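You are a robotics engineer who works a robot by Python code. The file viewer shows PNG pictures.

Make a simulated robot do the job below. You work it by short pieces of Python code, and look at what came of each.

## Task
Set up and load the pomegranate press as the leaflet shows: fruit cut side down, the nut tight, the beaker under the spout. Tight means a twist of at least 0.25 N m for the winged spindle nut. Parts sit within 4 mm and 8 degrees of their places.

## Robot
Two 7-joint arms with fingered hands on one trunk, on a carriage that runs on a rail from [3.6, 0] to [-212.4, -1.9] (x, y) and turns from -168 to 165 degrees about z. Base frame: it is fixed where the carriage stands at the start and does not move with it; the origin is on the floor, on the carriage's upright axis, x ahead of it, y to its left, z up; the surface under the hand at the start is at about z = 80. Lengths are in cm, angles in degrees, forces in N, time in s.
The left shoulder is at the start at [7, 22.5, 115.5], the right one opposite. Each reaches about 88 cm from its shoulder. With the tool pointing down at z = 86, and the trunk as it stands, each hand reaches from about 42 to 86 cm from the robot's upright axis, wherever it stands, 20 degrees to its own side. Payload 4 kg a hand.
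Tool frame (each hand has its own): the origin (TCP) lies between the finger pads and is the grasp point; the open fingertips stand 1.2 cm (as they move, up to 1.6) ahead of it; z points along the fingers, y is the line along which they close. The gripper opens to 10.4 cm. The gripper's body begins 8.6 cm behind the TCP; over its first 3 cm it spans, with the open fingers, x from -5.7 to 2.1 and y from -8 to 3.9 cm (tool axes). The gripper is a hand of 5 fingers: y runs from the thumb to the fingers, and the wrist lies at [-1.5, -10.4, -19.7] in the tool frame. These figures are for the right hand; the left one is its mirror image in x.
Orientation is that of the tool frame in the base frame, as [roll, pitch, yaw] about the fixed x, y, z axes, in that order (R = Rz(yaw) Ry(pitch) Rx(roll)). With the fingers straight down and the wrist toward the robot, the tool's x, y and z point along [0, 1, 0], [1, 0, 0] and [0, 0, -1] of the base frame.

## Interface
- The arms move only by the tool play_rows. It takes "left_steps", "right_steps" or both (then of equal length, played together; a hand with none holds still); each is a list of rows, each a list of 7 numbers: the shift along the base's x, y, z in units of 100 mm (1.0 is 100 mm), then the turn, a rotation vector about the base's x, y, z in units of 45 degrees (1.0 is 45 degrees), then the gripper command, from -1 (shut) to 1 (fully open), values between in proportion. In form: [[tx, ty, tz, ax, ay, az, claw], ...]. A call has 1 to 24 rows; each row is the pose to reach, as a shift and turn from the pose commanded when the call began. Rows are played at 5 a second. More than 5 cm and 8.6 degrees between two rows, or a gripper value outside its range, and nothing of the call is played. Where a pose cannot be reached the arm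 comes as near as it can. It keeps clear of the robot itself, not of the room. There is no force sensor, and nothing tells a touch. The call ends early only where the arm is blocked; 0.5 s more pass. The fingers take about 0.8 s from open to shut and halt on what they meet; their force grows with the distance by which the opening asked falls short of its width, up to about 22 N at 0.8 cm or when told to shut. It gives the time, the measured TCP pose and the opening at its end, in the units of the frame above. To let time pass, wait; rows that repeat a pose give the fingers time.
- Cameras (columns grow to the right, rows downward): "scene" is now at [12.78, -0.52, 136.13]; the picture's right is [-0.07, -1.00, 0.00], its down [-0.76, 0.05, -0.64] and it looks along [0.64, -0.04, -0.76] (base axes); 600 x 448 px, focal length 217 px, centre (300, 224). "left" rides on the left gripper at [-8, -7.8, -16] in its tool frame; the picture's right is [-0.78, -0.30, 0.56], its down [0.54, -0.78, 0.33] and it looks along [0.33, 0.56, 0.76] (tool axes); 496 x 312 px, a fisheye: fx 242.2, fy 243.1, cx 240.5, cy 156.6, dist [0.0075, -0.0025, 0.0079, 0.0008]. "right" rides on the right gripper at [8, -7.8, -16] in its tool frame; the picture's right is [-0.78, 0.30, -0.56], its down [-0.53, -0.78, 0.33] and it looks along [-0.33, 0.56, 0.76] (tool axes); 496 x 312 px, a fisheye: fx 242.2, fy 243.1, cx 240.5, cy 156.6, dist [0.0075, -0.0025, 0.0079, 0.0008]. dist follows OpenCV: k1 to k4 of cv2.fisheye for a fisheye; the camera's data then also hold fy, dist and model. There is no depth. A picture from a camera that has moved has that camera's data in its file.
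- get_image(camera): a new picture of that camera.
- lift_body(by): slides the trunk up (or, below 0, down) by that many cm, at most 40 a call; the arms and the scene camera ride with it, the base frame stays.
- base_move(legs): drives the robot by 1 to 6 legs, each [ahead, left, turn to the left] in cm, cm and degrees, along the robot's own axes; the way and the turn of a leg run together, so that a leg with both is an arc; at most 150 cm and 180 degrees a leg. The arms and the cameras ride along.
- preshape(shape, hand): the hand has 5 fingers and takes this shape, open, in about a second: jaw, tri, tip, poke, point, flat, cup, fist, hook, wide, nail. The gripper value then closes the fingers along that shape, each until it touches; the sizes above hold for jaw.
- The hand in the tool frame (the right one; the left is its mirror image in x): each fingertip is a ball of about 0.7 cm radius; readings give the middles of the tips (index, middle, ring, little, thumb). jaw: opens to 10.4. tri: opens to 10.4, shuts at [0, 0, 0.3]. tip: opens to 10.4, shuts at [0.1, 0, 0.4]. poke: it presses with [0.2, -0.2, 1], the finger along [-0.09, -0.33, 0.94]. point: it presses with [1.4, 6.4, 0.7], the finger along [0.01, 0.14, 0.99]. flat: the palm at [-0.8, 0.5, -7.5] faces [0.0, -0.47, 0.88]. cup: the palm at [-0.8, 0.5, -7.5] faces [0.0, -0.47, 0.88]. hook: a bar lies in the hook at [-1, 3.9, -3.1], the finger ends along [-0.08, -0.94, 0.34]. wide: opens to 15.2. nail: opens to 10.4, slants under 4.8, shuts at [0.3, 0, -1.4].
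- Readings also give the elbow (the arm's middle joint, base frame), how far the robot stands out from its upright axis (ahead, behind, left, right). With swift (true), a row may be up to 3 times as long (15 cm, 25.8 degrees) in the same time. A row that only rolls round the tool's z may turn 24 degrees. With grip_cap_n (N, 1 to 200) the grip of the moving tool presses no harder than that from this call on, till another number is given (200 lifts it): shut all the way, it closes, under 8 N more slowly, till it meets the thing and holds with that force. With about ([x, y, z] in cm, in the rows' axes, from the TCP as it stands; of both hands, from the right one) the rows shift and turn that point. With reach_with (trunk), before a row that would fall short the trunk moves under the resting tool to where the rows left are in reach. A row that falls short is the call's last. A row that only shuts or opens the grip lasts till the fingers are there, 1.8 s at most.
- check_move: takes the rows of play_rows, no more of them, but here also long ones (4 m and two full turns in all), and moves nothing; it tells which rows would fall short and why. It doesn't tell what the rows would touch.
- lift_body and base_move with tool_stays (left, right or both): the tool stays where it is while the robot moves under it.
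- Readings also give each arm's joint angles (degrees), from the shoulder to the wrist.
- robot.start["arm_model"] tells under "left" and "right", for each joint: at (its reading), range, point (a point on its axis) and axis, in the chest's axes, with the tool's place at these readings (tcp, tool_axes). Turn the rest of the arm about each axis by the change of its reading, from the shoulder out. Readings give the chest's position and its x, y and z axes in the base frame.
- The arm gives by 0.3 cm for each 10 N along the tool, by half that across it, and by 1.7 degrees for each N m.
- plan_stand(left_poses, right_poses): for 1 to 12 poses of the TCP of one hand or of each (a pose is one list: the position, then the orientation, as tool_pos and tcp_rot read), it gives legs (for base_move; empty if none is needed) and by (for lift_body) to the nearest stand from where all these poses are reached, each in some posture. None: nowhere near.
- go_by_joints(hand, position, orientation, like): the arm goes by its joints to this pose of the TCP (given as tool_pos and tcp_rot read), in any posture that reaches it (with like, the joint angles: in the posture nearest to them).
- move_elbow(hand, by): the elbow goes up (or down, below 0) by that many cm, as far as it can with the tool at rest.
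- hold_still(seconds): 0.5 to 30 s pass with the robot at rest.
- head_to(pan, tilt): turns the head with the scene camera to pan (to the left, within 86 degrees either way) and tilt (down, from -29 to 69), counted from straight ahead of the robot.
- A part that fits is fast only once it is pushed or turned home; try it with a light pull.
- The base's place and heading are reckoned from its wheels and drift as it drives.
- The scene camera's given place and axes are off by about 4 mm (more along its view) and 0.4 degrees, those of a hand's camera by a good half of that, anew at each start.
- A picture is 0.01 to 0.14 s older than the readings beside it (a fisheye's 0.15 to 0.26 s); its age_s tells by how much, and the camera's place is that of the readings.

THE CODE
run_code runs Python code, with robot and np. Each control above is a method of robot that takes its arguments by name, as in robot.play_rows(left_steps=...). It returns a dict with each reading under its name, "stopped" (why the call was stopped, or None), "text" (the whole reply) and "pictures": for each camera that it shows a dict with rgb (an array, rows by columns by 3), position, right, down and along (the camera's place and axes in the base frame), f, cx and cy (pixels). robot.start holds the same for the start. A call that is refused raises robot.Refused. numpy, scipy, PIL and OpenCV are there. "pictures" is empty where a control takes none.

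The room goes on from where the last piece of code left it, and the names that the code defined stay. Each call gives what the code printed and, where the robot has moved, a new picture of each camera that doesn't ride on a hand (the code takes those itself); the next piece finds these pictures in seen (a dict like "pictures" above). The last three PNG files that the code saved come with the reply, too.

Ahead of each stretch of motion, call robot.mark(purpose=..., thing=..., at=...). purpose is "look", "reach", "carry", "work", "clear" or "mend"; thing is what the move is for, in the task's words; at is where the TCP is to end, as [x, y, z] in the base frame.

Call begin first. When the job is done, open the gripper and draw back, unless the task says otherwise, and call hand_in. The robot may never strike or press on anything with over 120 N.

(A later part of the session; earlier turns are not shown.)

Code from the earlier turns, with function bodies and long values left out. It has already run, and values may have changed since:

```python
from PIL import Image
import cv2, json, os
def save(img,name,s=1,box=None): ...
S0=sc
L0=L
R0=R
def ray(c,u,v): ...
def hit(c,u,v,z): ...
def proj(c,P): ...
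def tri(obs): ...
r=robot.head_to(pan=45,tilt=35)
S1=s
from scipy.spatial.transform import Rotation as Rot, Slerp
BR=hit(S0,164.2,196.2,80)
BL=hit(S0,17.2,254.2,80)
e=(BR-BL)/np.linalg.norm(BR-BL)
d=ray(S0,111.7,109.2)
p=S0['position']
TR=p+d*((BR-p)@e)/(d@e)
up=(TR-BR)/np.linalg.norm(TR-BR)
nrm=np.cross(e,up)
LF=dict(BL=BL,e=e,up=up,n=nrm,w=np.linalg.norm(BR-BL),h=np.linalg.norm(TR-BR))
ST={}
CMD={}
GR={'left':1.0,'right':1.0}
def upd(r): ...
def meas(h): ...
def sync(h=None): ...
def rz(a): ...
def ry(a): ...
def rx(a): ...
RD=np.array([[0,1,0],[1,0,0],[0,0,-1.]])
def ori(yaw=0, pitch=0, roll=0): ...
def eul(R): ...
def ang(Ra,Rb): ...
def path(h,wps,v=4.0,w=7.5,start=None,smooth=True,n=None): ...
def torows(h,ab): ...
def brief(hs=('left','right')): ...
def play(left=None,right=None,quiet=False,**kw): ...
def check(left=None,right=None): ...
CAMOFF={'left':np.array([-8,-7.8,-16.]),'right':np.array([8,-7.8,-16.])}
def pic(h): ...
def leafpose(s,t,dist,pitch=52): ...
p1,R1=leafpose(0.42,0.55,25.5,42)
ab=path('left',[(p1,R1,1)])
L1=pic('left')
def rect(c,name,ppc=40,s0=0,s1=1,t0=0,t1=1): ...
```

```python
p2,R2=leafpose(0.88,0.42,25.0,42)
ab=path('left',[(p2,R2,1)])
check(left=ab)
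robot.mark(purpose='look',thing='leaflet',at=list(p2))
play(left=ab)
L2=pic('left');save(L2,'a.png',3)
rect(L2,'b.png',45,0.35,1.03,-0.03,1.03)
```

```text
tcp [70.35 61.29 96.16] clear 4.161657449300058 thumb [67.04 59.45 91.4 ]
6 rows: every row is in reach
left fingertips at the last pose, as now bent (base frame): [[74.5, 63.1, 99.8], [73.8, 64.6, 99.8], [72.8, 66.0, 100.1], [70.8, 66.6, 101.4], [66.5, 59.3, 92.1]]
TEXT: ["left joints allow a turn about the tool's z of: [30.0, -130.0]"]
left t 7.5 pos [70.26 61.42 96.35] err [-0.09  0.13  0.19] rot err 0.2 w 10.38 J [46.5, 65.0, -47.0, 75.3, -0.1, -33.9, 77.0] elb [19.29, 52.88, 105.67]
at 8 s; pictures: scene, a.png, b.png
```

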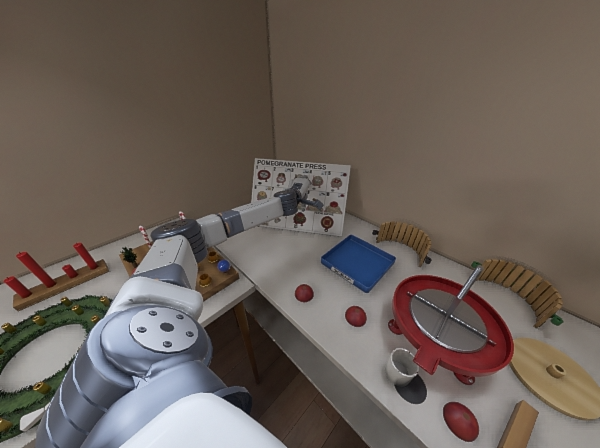

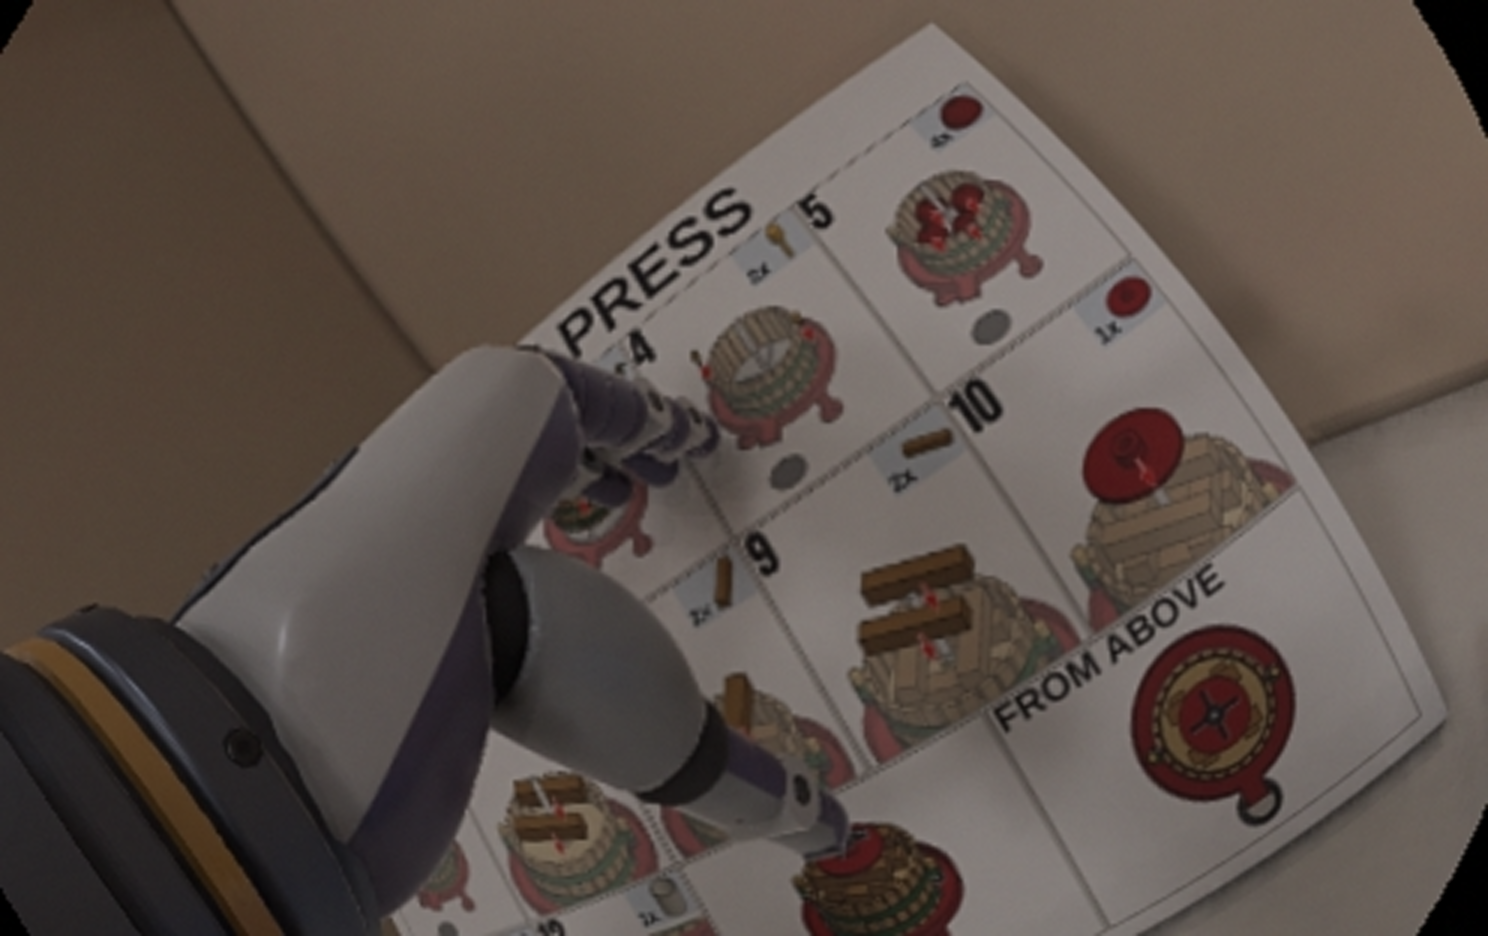

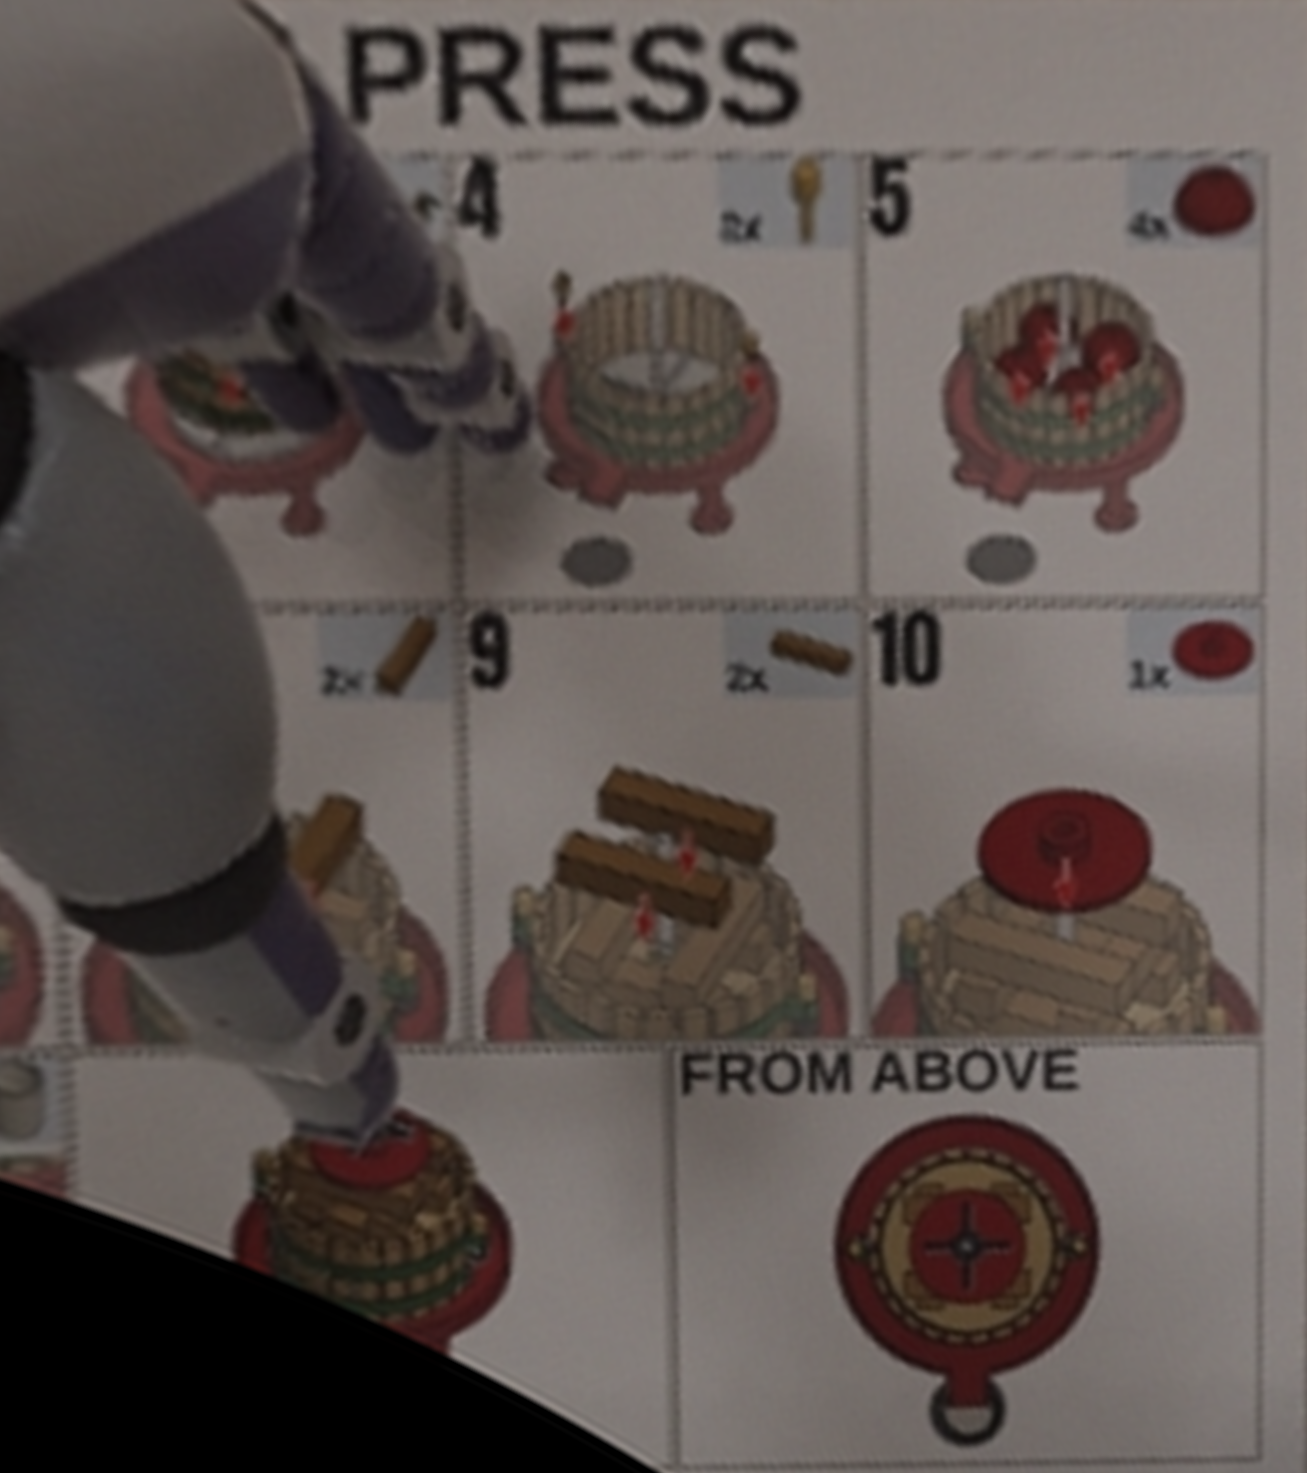

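```python
def avg(h,n=8):
    cs=[pic(h) for _ in range(n)]
    c=dict(cs[0]);c['rgb']=np.clip(np.mean([x['rgb'].astype(float) for x in cs],0),0,255).round().astype(np.uint8);return c
L2=avg('left')
im=rect(L2,'a.png',110,0.68,0.98,0.0,0.32)
Image.fromarray(np.clip(im.astype(float)*1.7,0,255).astype(np.uint8)).save('a.png')
S1=avg('scene');save(S1,'b.png',3,(100,140,600,448))
R0=avg('right');save(R0,'c.png',6,(90,110,330,312))
```

```text
at 8 s; pictures: a.png, b.png, c.png
```

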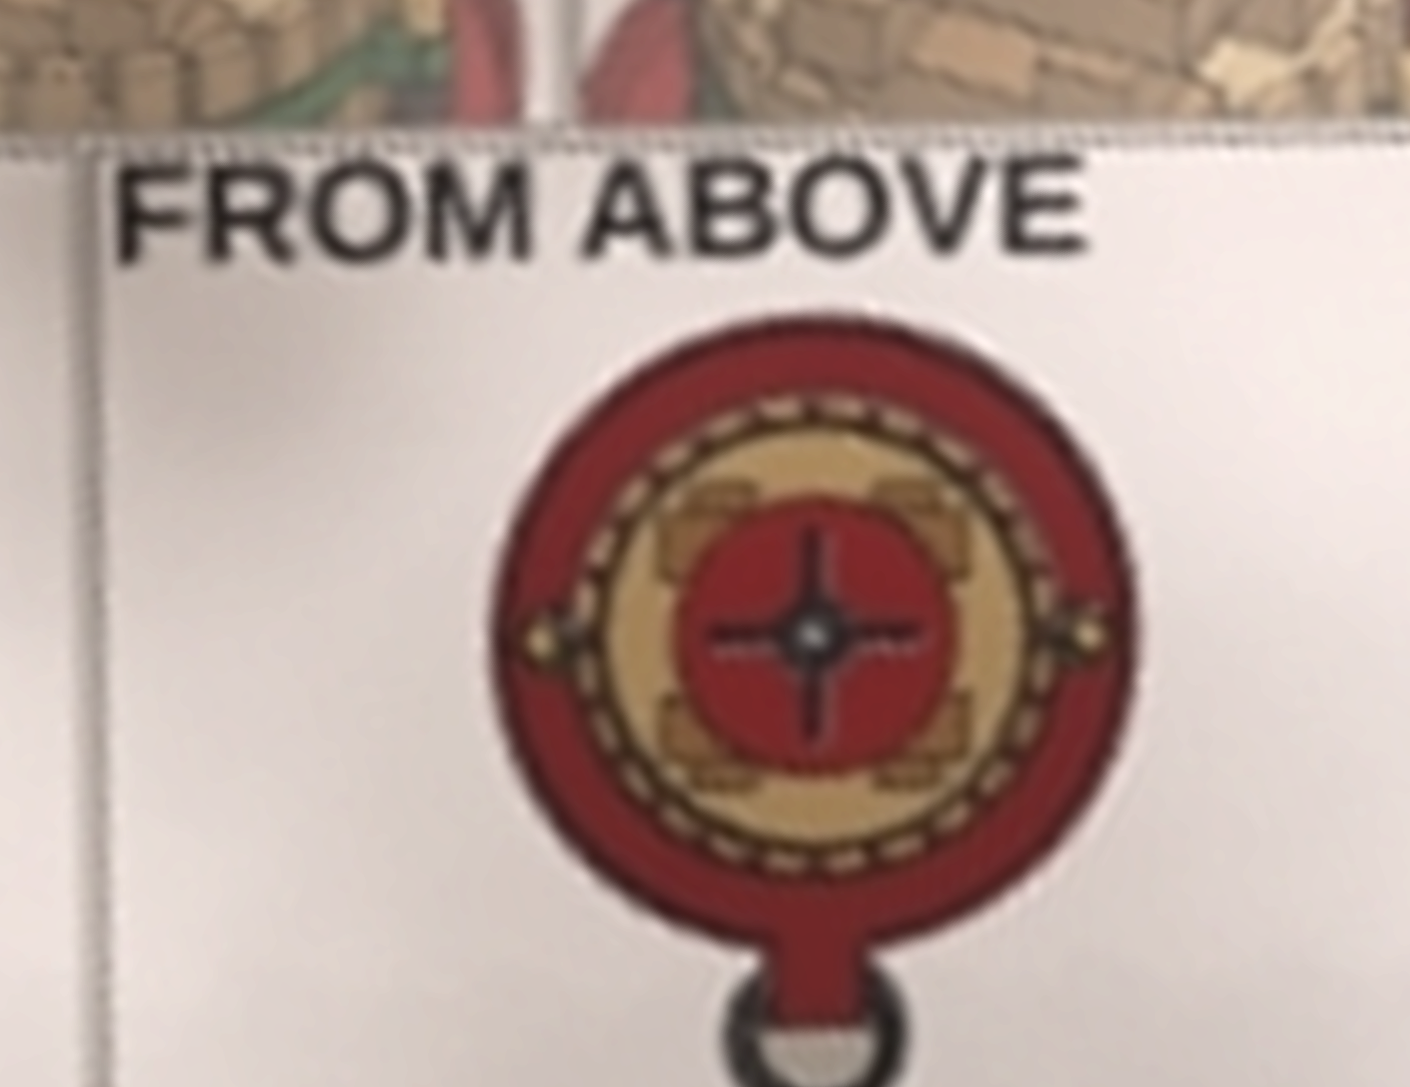

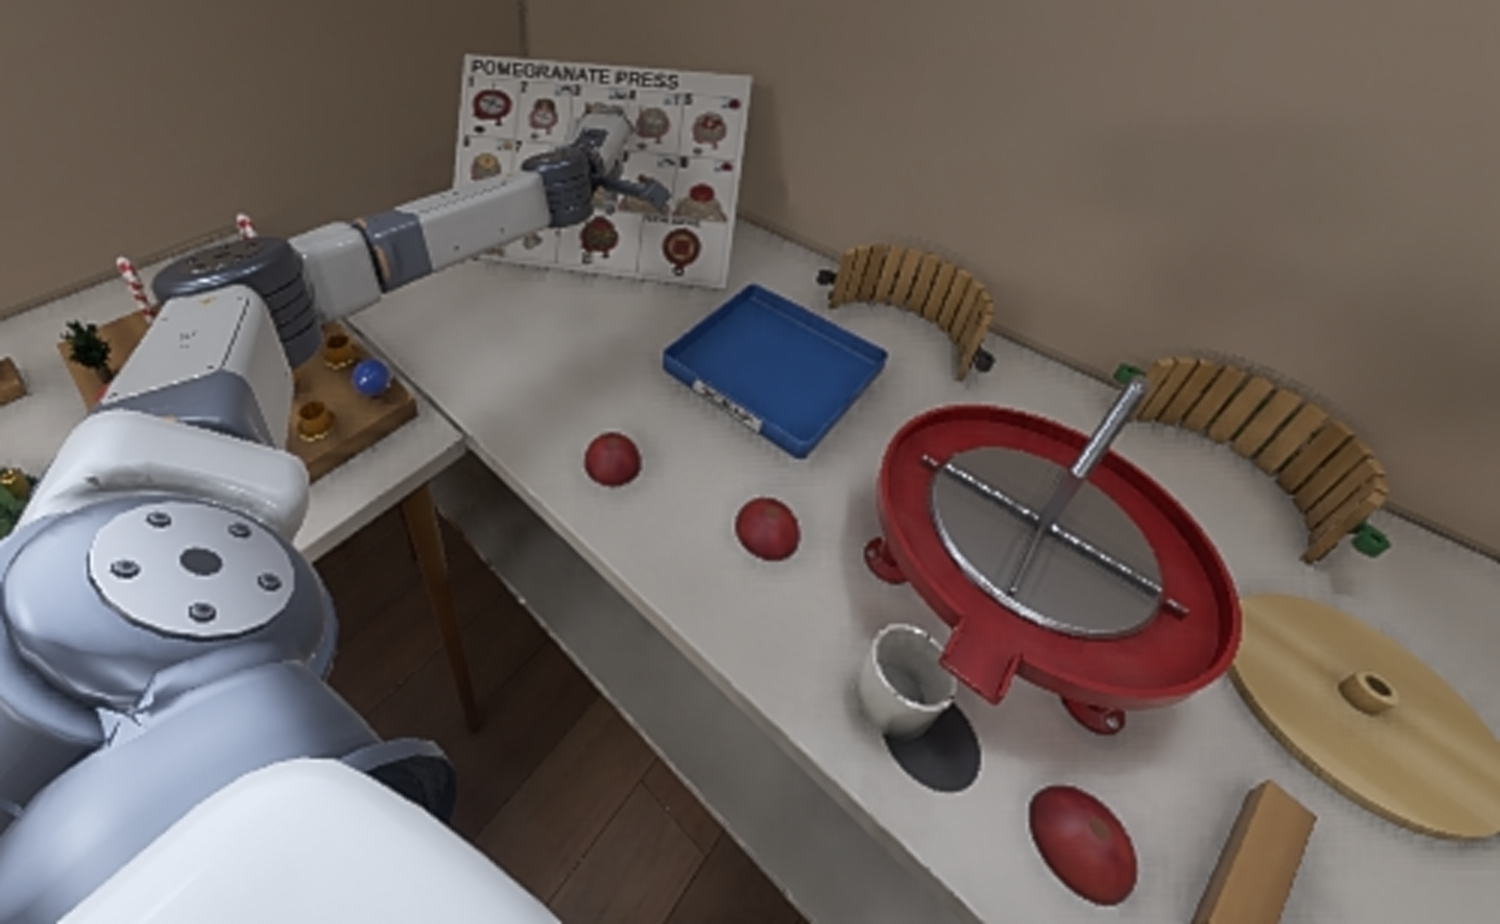

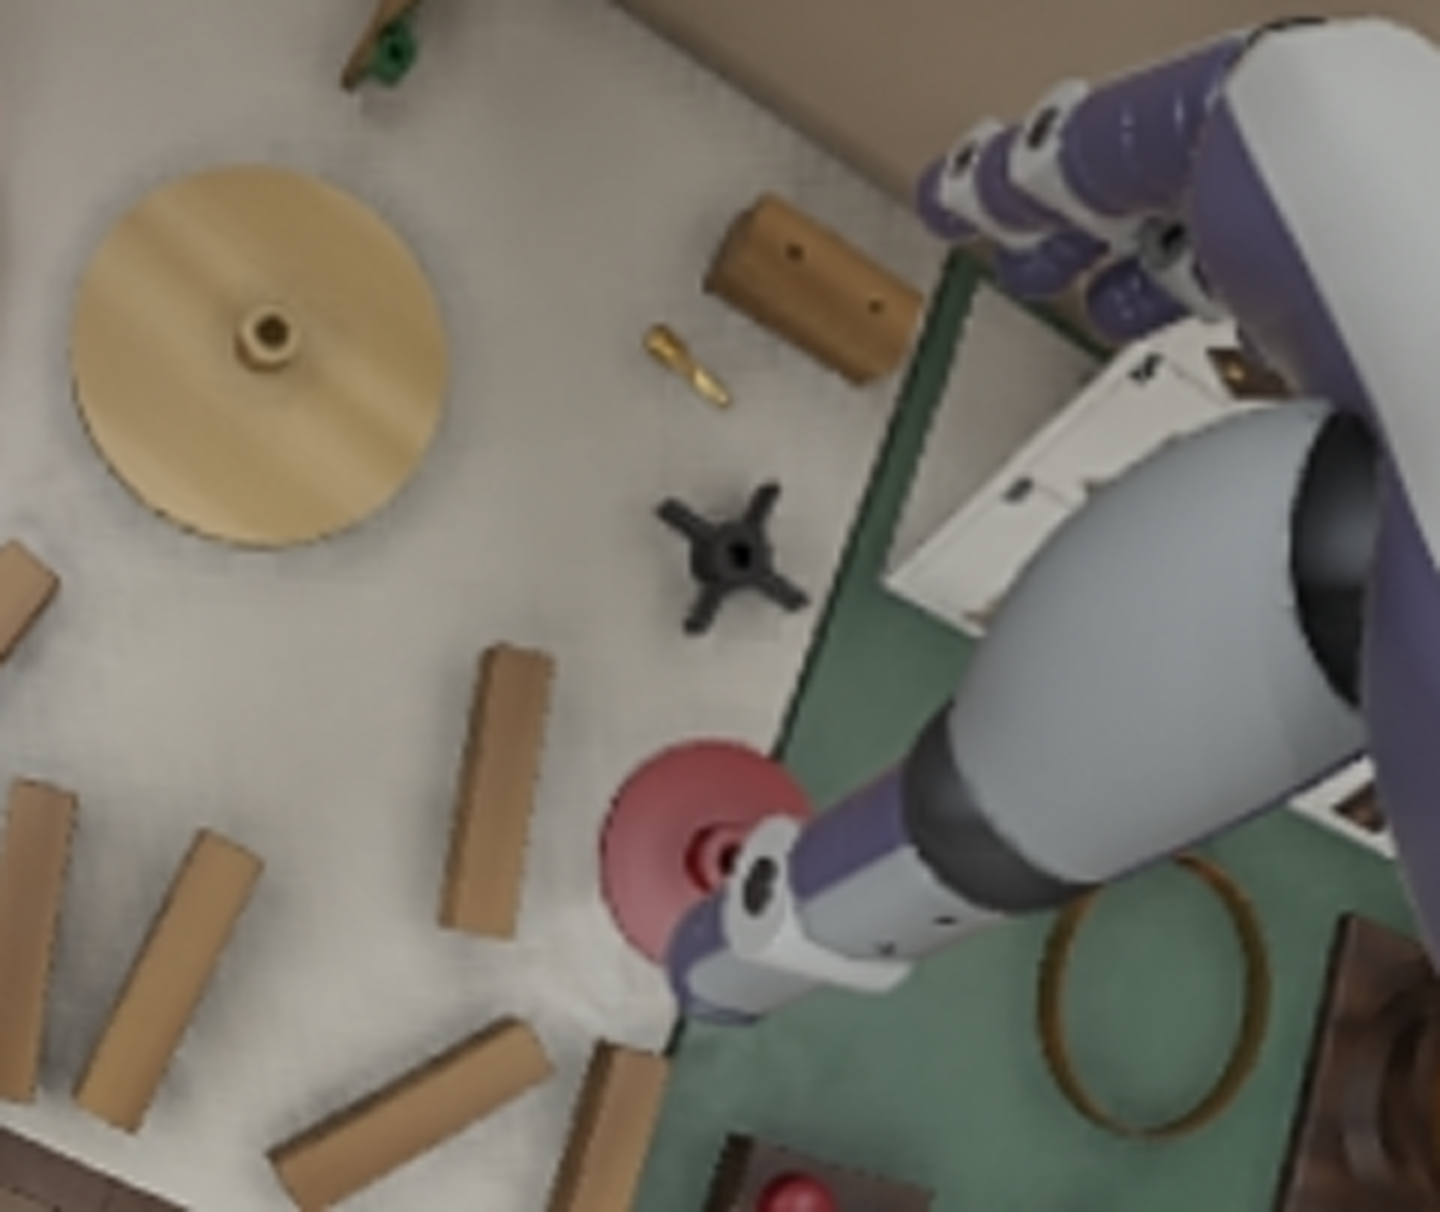

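```python
robot.mark(purpose='look',thing='press and its parts',at=list(CMD['left'][0]))
r=robot.head_to(pan=-12,tilt=45);upd(r)
S2=avg('scene')
def ortho(c,z,x0,x1,y0,y1,ppc=20,name=None,grid=5,gain=1.0):
    H=int((x1-x0)*ppc);W=int((y1-y0)*ppc)
    yy,xx=np.meshgrid(y1-(np.arange(W)+.5)/ppc,x1-(np.arange(H)+.5)/ppc)
    P=np.stack([xx.ravel(),yy.ravel(),np.full(xx.size,z)],1)
    uv=proj(c,P).astype(np.float32).reshape(H,W,2)
    im=cv2.remap(c['rgb'],uv[...,0],uv[...,1],cv2.INTER_CUBIC)
    im=np.clip(im.astype(float)*gain,0,255).astype(np.uint8)
    if grid:
        ov=im.copy()
        for x in np.arange(np.ceil(x0/grid)*grid,x1,grid):
            v=int((x1-x)*ppc);cv2.line(ov,(0,v),(W,v),(0,255,255),1);cv2.putText(im,'%g'%x,(2,v-2),0,0.45,(255,255,0),1);cv2.putText(ov,'%g'%x,(2,v-2),0,0.45,(255,255,0),1)
        for y in np.arange(np.ceil(y0/grid)*grid,y1,grid):
            u=int((y1-y)*ppc);cv2.line(ov,(u,0),(u,H),(0,255,255),1);cv2.putText(im,'%g'%y,(u+2,12),0,0.45,(255,255,0),1);cv2.putText(ov,'%g'%y,(u+2,12),0,0.45,(255,255,0),1)
        im=cv2.addWeighted(im,0.7,ov,0.3,0)
    if name: Image.fromarray(im).save(name)
    return im
save(S2,'a.png',2.5)
ortho(S2,80,25,105,-60,50,14,'b.png')
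ortho(L0,80,25,105,-60,50,14,'c.png')
```

```text
at 9 s; pictures: scene, a.png, b.png, c.png
```

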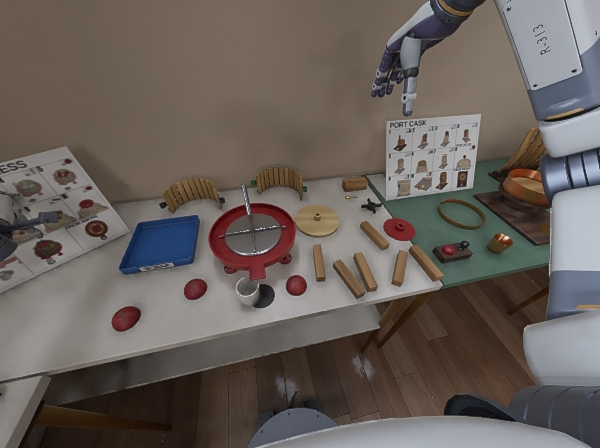

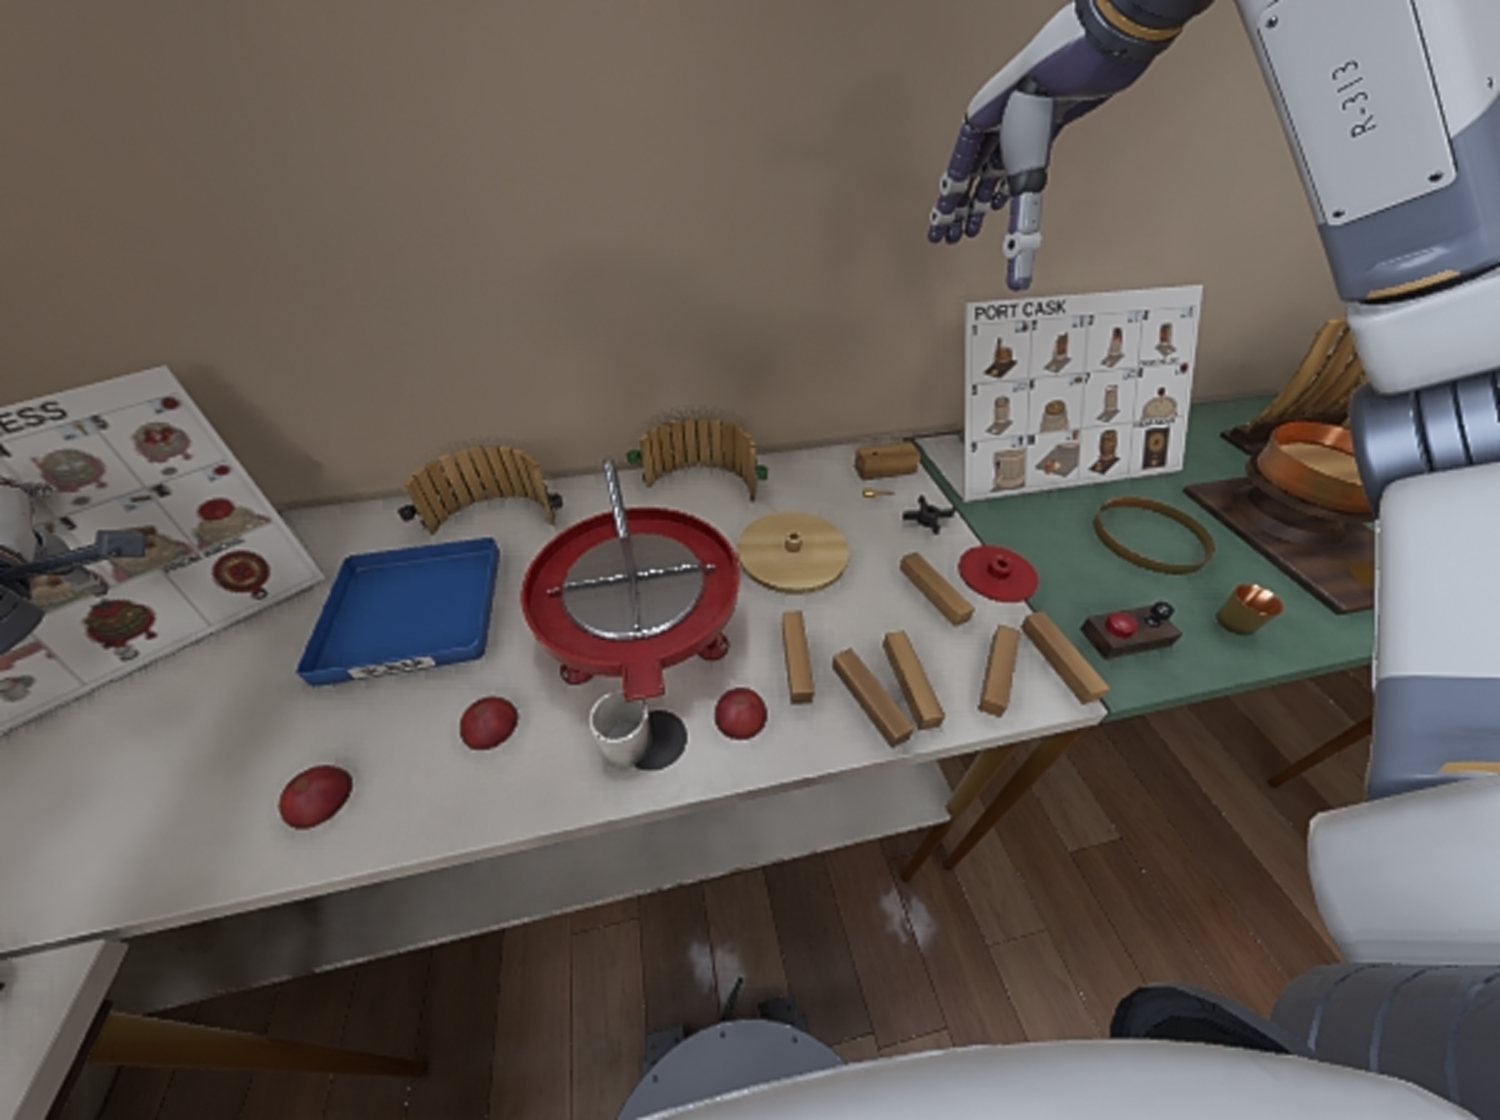

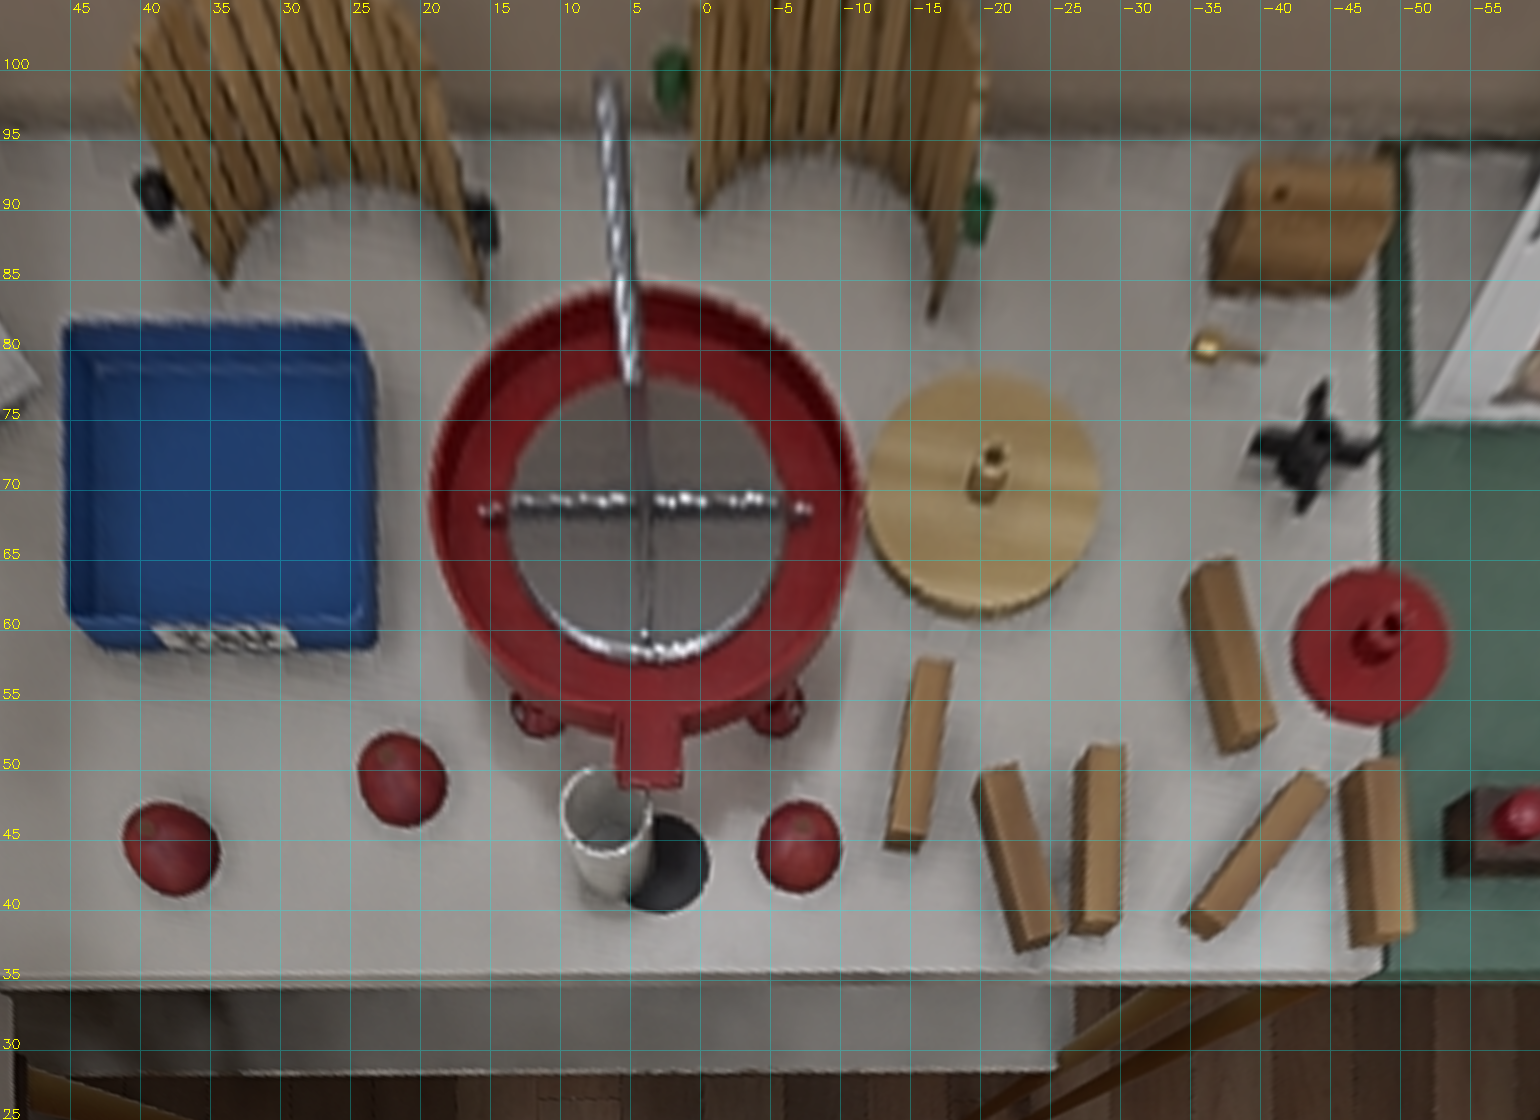

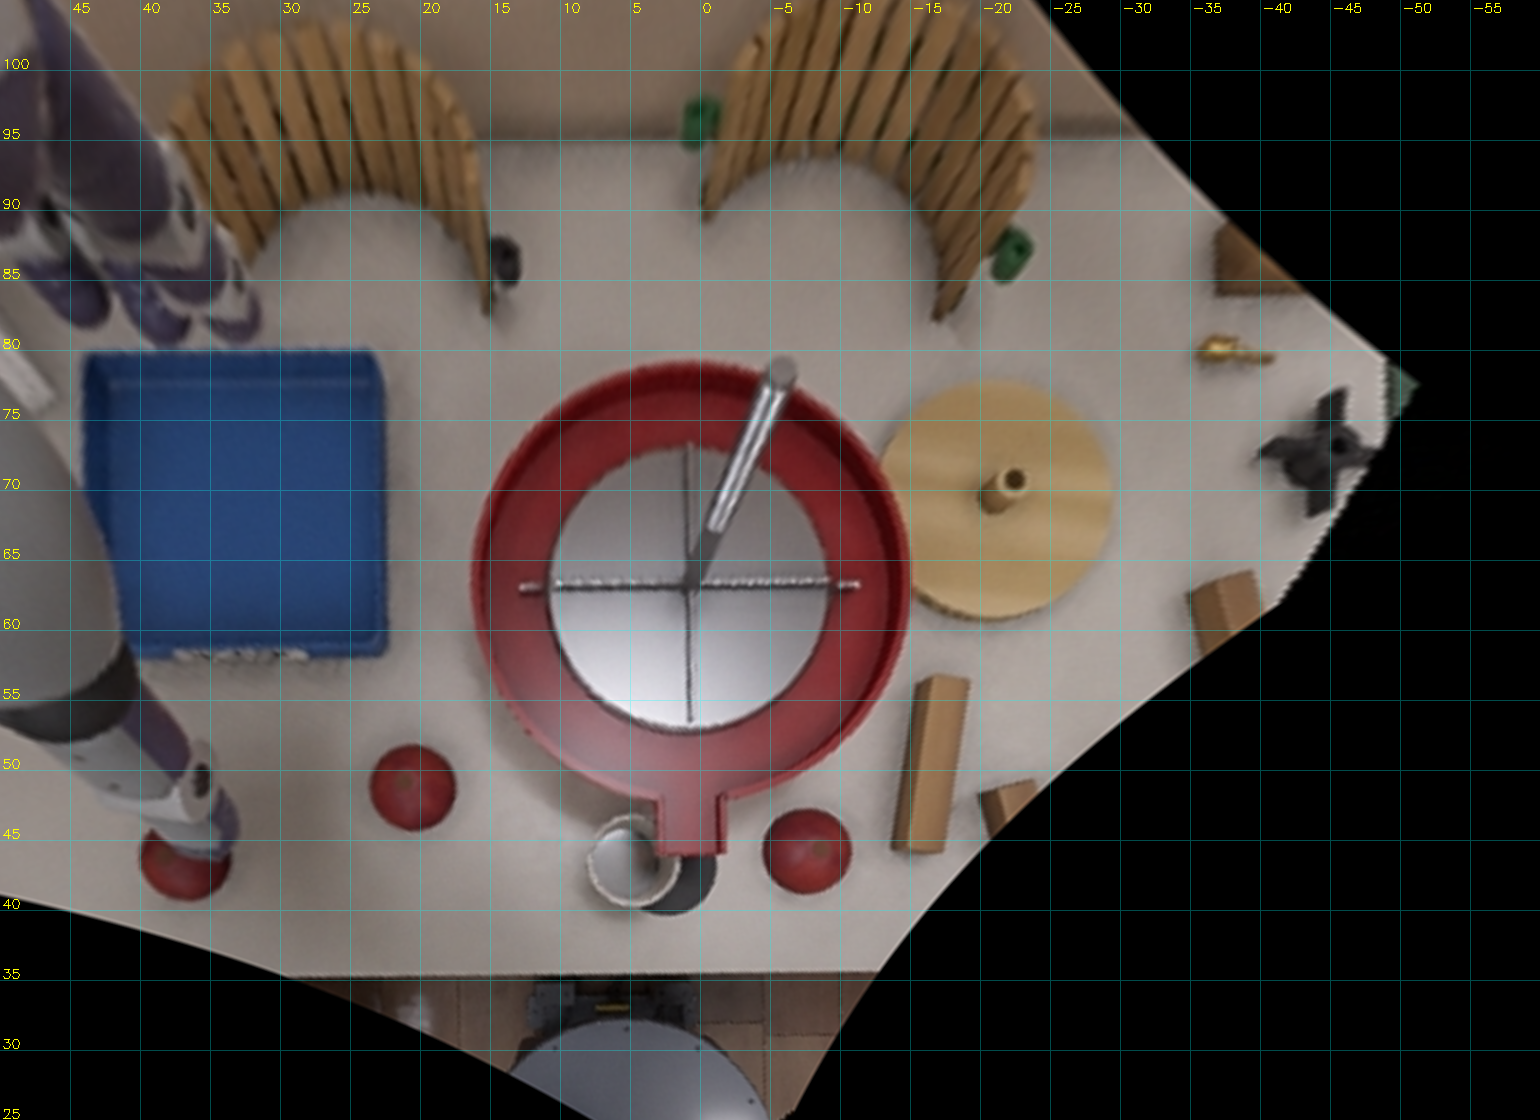

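```python
from scipy.optimize import least_squares
AM=robot.start['arm_model']
def rod(a,t):
    K=np.array([[0,-a[2],a[1]],[a[2],0,-a[0]],[-a[1],a[0],0]]);return np.eye(3)+np.sin(t)*K+(1-np.cos(t))*K@K
def fk(h,q,full=False):
    m=AM[h];R_=np.eye(3);t=np.zeros(3);pts=[];axs=[]
    for i in range(7):
        a=np.array(m['axis'][i]);a=a/np.linalg.norm(a);p=np.array(m['point'][i])
        pts.append(R_@p+t);axs.append(R_@a)
        Ri=rod(a,np.radians(q[i]-m['at'][i]))
        t=t+R_@(p-Ri@p);R_=R_@Ri
    T=np.array(m['tool_axes']).T
    if full: return R_@np.array(m['tcp'])+t,R_@T,np.array(pts),np.array(axs)
    return R_@np.array(m['tcp'])+t,R_@T
def chest():
    return np.array(ST['chest position']),np.array(ST['chest axes']).T
def ik(h,p,R_,q0,ch=None,it=60,margin=3):
    cp,cR=ch or chest()
    pt=cR.T@(np.array(p)-cp);Rt=cR.T@R_
    rg=np.array(AM[h]['range']);lo=rg[:,0]+margin;hi=rg[:,1]-margin
    q=np.clip(np.array(q0,float),lo,hi)
    for _ in range(it):
        pp,RR,pts,axs=fk(h,q,True)
        e=np.r_[pt-pp,20*Rot.from_matrix(Rt@RR.T).as_rotvec()]
        if np.linalg.norm(e)<0.02: break
        J=np.vstack([np.cross(axs,pp-pts).T,20*axs.T])
        free=np.ones(7,bool)
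        for k in range(3):
            Jf=J*free
            dq=np.degrees(Jf.T@np.linalg.solve(Jf@Jf.T+4*np.eye(6),e))
            bad=((q<=lo+1e-6)&(dq<0))|((q>=hi-1e-6)&(dq>0))
            if not (bad&free).any(): break
            free&=~bad
        m=np.abs(dq).max()
        if m>20: dq*=20/m
        q=np.clip(q+dq,lo,hi)
    return q,np.linalg.norm(e)
for h in('left','right'):
    p,R_,pts,axs=fk(h,ST[h+'_joint angles'],True);cp,cR=chest()
    print(cp+cR@p,meas(h)[0],ang(cR@R_,meas(h)[1]),np.linalg.norm(pts[3]-pts[1]),np.linalg.norm(pts[5]-pts[3]), R_.T@axs[6], R_.T@(pts[5]-p))
print(chest())
rng=np.random.default_rng(0)
def feas(h,p,R_,ch=None,n=8):
    rg=np.array(AM[h]['range']);best=(None,1e9)
    for i in range(n):
        q0=ST[h+'_joint angles'] if i==0 else rg[:,0]+(rg[:,1]-rg[:,0])*rng.random(7)
        q,e=ik(h,p,R_,q0,ch,it=40)
        if e<best[1]: best=(q,e)
        if e<0.1: break
    return best
def mkch(x=0.1,z=115.5,hd=0,y=-0.1): return np.array([x,y,z]),rz(hd)
import time;t0=time.time()
for h in ('left','right'):
  for zc in (115.5,130,143):
    for P in ([50.5,2.5,96],[68.5,2.5,96]):
        print(h,zc,P,[yw for yw in range(-180,180,20) if feas(h,P,ori(yw),mkch(z=zc),4)[1]<0.1])
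print(time.time()-t0)
```

```text
[70.38 61.27 96.18] [70.27 61.43 96.32] 0.0924419925112205 34.05804300261402 32.065158579646116 [ 0.  -0.6 -0.8] [  1.5  -10.45 -19.72]
[ 55.66 -28.72 123.91] [ 55.54 -28.58 124.01] 0.10962135594052362 34.06115843777335 32.06286635011838 [0.  0.6 0.8] [ -1.5  -10.45 -19.72]
(array([  0.08,  -0.13, 115.53]), array([[1., 0., 0.],
       [0., 1., 0.],
       [0., 0., 1.]]))
left 115.5 [50.5, 2.5, 96] [-180, -140, -120, -100, -80, -60, -40, -20, 0, 20, 40, 60, 80, 100]
left 115.5 [68.5, 2.5, 96] [-100, -80, -60, -40, -20, 0, 20, 40, 60, 80]
left 130 [50.5, 2.5, 96] [-180, -160, -140, -120, -100, -80, -60, -40, -20, 0, 20, 40, 60, 80, 120, 140]
left 130 [68.5, 2.5, 96] [-80, -60, -40, -20, 0, 20, 40, 60]
left 143 [50.5, 2.5, 96] [-180, -160, -140, -120, -100, -80, -60, -40, -20, 0, 20, 40, 60, 80, 100, 140, 160]
left 143 [68.5, 2.5, 96] [-60, -40, -20, 0, 20, 40]
right 115.5 [50.5, 2.5, 96] [-180, -160, -140, -120, -100, -80, -60, -40, -20, 0, 20, 40, 60, 80, 120, 140, 160]
right 115.5 [68.5, 2.5, 96] [-60, -40, -20, 0, 20, 40, 60, 80]
right 130 [50.5, 2.5, 96] [-160, -140, -120, -100, -80, -60, -40, -20, 0, 20, 40, 60, 100, 120, 140]
right 130 [68.5, 2.5, 96] [-40, -20, 0, 20, 40, 60, 80]
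right 143 [50.5, 2.5, 96] [-180, -120, -100, -80, -60, -40, -20, 0, 20, 40, 60, 80, 100, 120, 140, 160]
right 143 [68.5, 2.5, 96] [-20, 0, 20, 60]
19.203749895095825
at 9 s; pictures: none, as the robot has not moved
```

```python
def view(c,center,half=12,size=700,curves=(),pts=(),gain=1.0,upv=(0,0,1),name=None):
    """virtual pinhole view from camera c looking at center; returns image and the virtual camera"""
    p=np.array(c['position']);a=np.array(center,float)-p;dist=np.linalg.norm(a);a/=dist
    u=np.array(upv,float)
    if abs(a@u)>0.97: u=np.array([1.,0,0])
    r_=np.cross(a,u);r_/=np.linalg.norm(r_);d_=np.cross(a,r_)
    f=size/2/(half/dist)
    vc=dict(position=p,right=r_,down=d_,along=a,f=f,cx=size/2,cy=size/2,src=c)
    uu,vv=np.meshgrid(np.arange(size),np.arange(size))
    D=((uu.ravel()-size/2)/f)[:,None]*r_+((vv.ravel()-size/2)/f)[:,None]*d_+a
    uv=proj(c,p+D*50).astype(np.float32).reshape(size,size,2)
    im=cv2.remap(c['rgb'],uv[...,0],uv[...,1],cv2.INTER_CUBIC)
    im=np.clip(im.astype(float)*gain,0,255).astype(np.uint8)
    for cv_ in curves:
        q=proj(vc,cv_)
        cv2.polylines(im,[(q*16).round().astype(np.int32)],False,(0,255,255),1,cv2.LINE_AA,4)
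    for P in pts:
        q=proj(vc,P)[0];cv2.drawMarker(im,(int(round(q[0])),int(round(q[1]))),(0,255,0),cv2.MARKER_CROSS,11,1)
    if name: Image.fromarray(im).save(name)
    return im,vc
def circ(c,r,z,a0=0,a1=360,n=90):
    t=np.radians(np.linspace(a0,a1,n));return np.stack([c[0]+r*np.cos(t),c[1]+r*np.sin(t),np.full(n,z)],1)
VC={}
def multi(cs,center,half,name,size=520,ncol=3,**kw):
    ims=[];VC[name]=[]
    for c in cs:
        im,vc=view(c,center,half,size,**kw);ims.append(im);VC[name].append(vc)
    ncol=min(ncol,len(ims))
    while len(ims)%ncol: ims.append(np.zeros_like(ims[0]))
    out=np.vstack([np.hstack(ims[i:i+ncol]) for i in range(0,len(ims),ncol)])
    Image.fromarray(out).save(name);VC[name+'#']=(size,ncol)
def pk(name,u,v):
    """pixel in a montage -> (source camera,u,v)"""
    size,ncol=VC[name+'#'];i=int(v//size)*ncol+int(u//size);vc=VC[name][i]
    d=ray(vc,u%size,v%size);q=proj(vc['src'],vc['position']+50*d)[0];return (vc['src'],q[0],q[1])
def trim(name,*uv): return tri([pk(name,*x) for x in uv])
multi([S2,L0,R0],[59.4,2.5,92],17,'a.png')
multi([S2,L0,R0],[87,24.5,84],13,'b.png',gain=1.3)
multi([S2,L0,R0],[89,-9.5,84],13,'c.png',gain=1.3)
```

```text
at 9 s; pictures: a.png, b.png, c.png
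```

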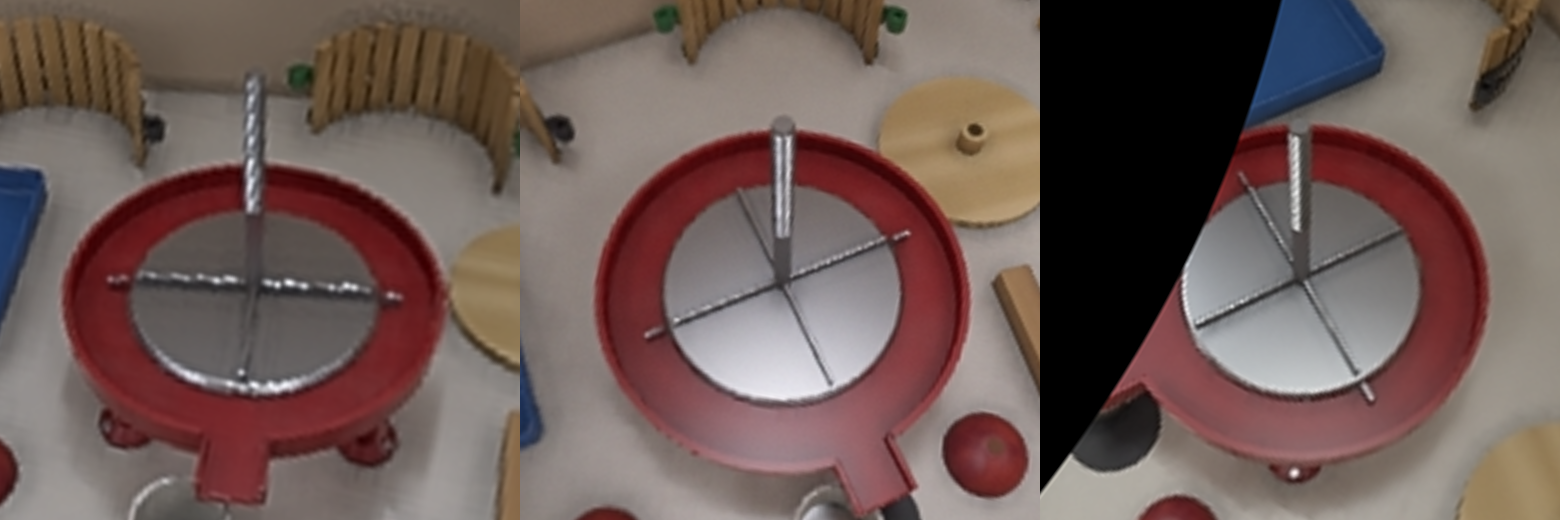

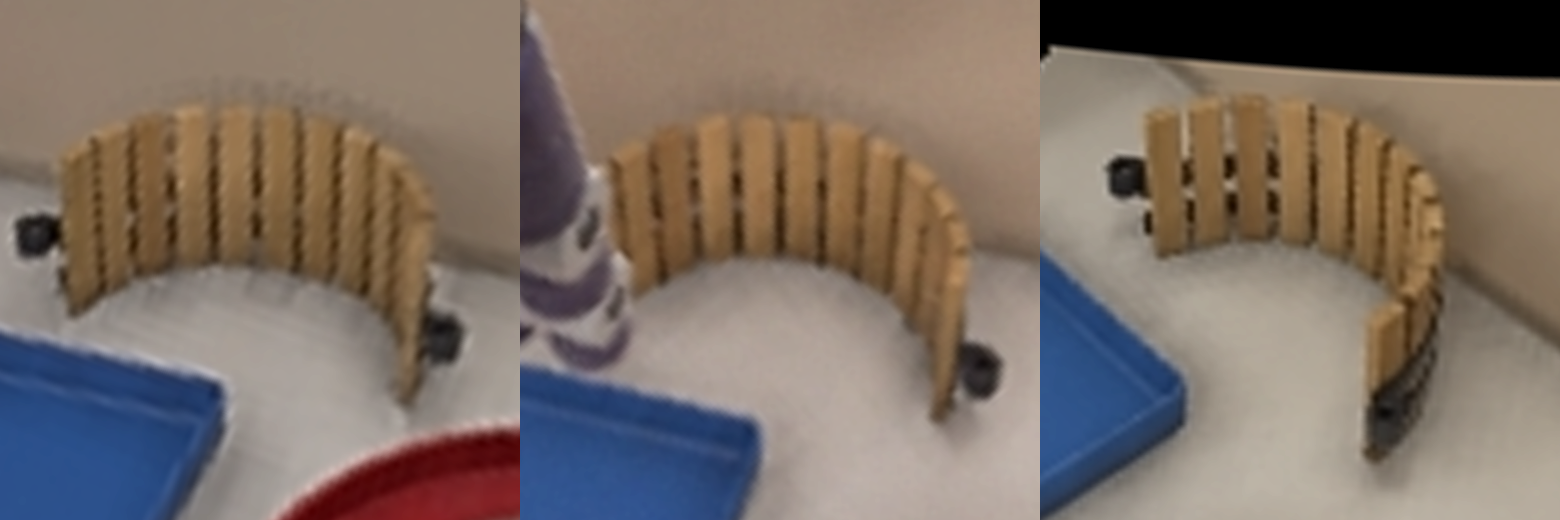

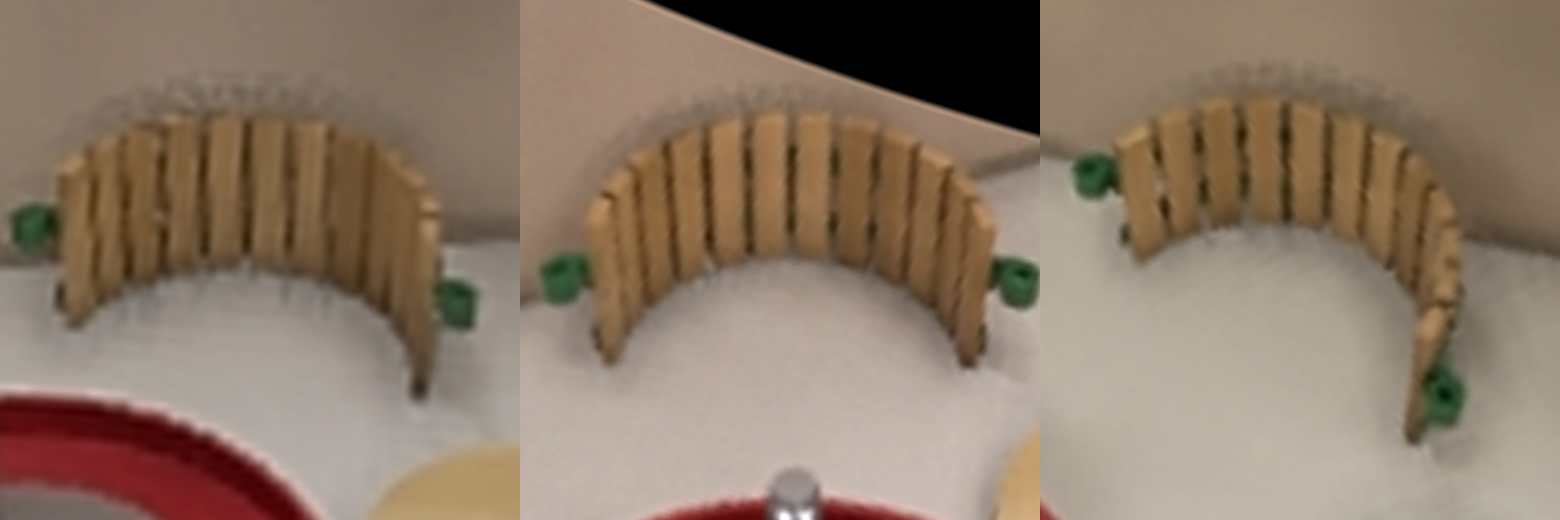

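```python
def T(lbl,name,*uv):
    P,res=trim(name,*uv);print(lbl,P,np.abs(res).max());return P
T('spindle top','a.png',(255,73),(783,124),(1300,127))
T('rib L','a.png',(110,281),(645,336),(1241,175))
T('rib R','a.png',(403,299),(910,234),(1372,402))
T('rib front','a.png',(243,377),(831,385),(1196,326))
T('rib back','a.png',(739,190),(1399,233))
T('spout FL','a.png',(196,498),(857,514))
T('spout FR','a.png',(264,503),(914,488))
T('blk bot L','b.png',(73,316),(1163,256))
T('blk bot R','b.png',(406,403),(940,419),(1372,460))
T('blk top L','b.png',(67,160),(1152,116))
T('blk top R','b.png',(421,240),(955,272),(1376,320))
T('blk lug L','b.png',(35,225),(1125,166))
T('blk lug R','b.png',(445,328),(981,362),(1385,410))
T('gr bot L','c.png',(76,325),(609,362),(1141,262))
T('gr bot R','c.png',(419,395),(968,365),(1414,441))
T('gr top L','c.png',(68,172),(596,212),(1123,142))
T('gr top R','c.png',(429,230),(986,216),(1430,328))
T('gr lug L','c.png',(33,217),(563,267),(1093,165))
T('gr lug R','c.png',(457,293),(1019,270),(1445,392))
T('gr mid bot','c.png',(247,254),(792,256),(1327,230))
T('gr mid top','c.png',(246,115),(792,115),(1333,110))
```

```text
spindle top [ 59.29   2.56 106.26] 1.5
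rib L [59.39 12.51 88.87] 1.2
rib R [59.29 -7.29 89.27] 1.5
rib front [51.45  2.58 89.43] 1.5
rib back [67.17  2.51 89.42] 0.1
spout FL [43.49  4.45 88.61] 1.3
spout FR [43.47  0.63 88.67] 1.3
blk bot L [85.27 34.04 79.08] 1.0
blk bot R [83.28 15.33 79.75] 1.3
blk top L [85.14 33.81 88.82] 0.6
blk top R [83.35 15.33 89.32] 0.5
blk lug L [84.22 35.33 85.17] 0.9
blk lug R [82.35 13.62 85.39] 1.0
gr bot L [89.66 -0.34 79.93] 0.6
gr bot R [ 82.57 -16.87  79.89] 0.8
gr top L [89.61 -0.46 89.47] 0.5
gr top R [ 82.71 -16.9   89.49] 0.8
gr lug L [89.75  1.42 86.85] 1.0
gr lug R [ 81.24 -18.09  86.95] 0.9
gr mid bot [ 90.98 -10.    83.1 ] 3.6
gr mid top [ 91.51 -10.09  91.35] 3.9
at 9 s; pictures: none, as the robot has not moved
```

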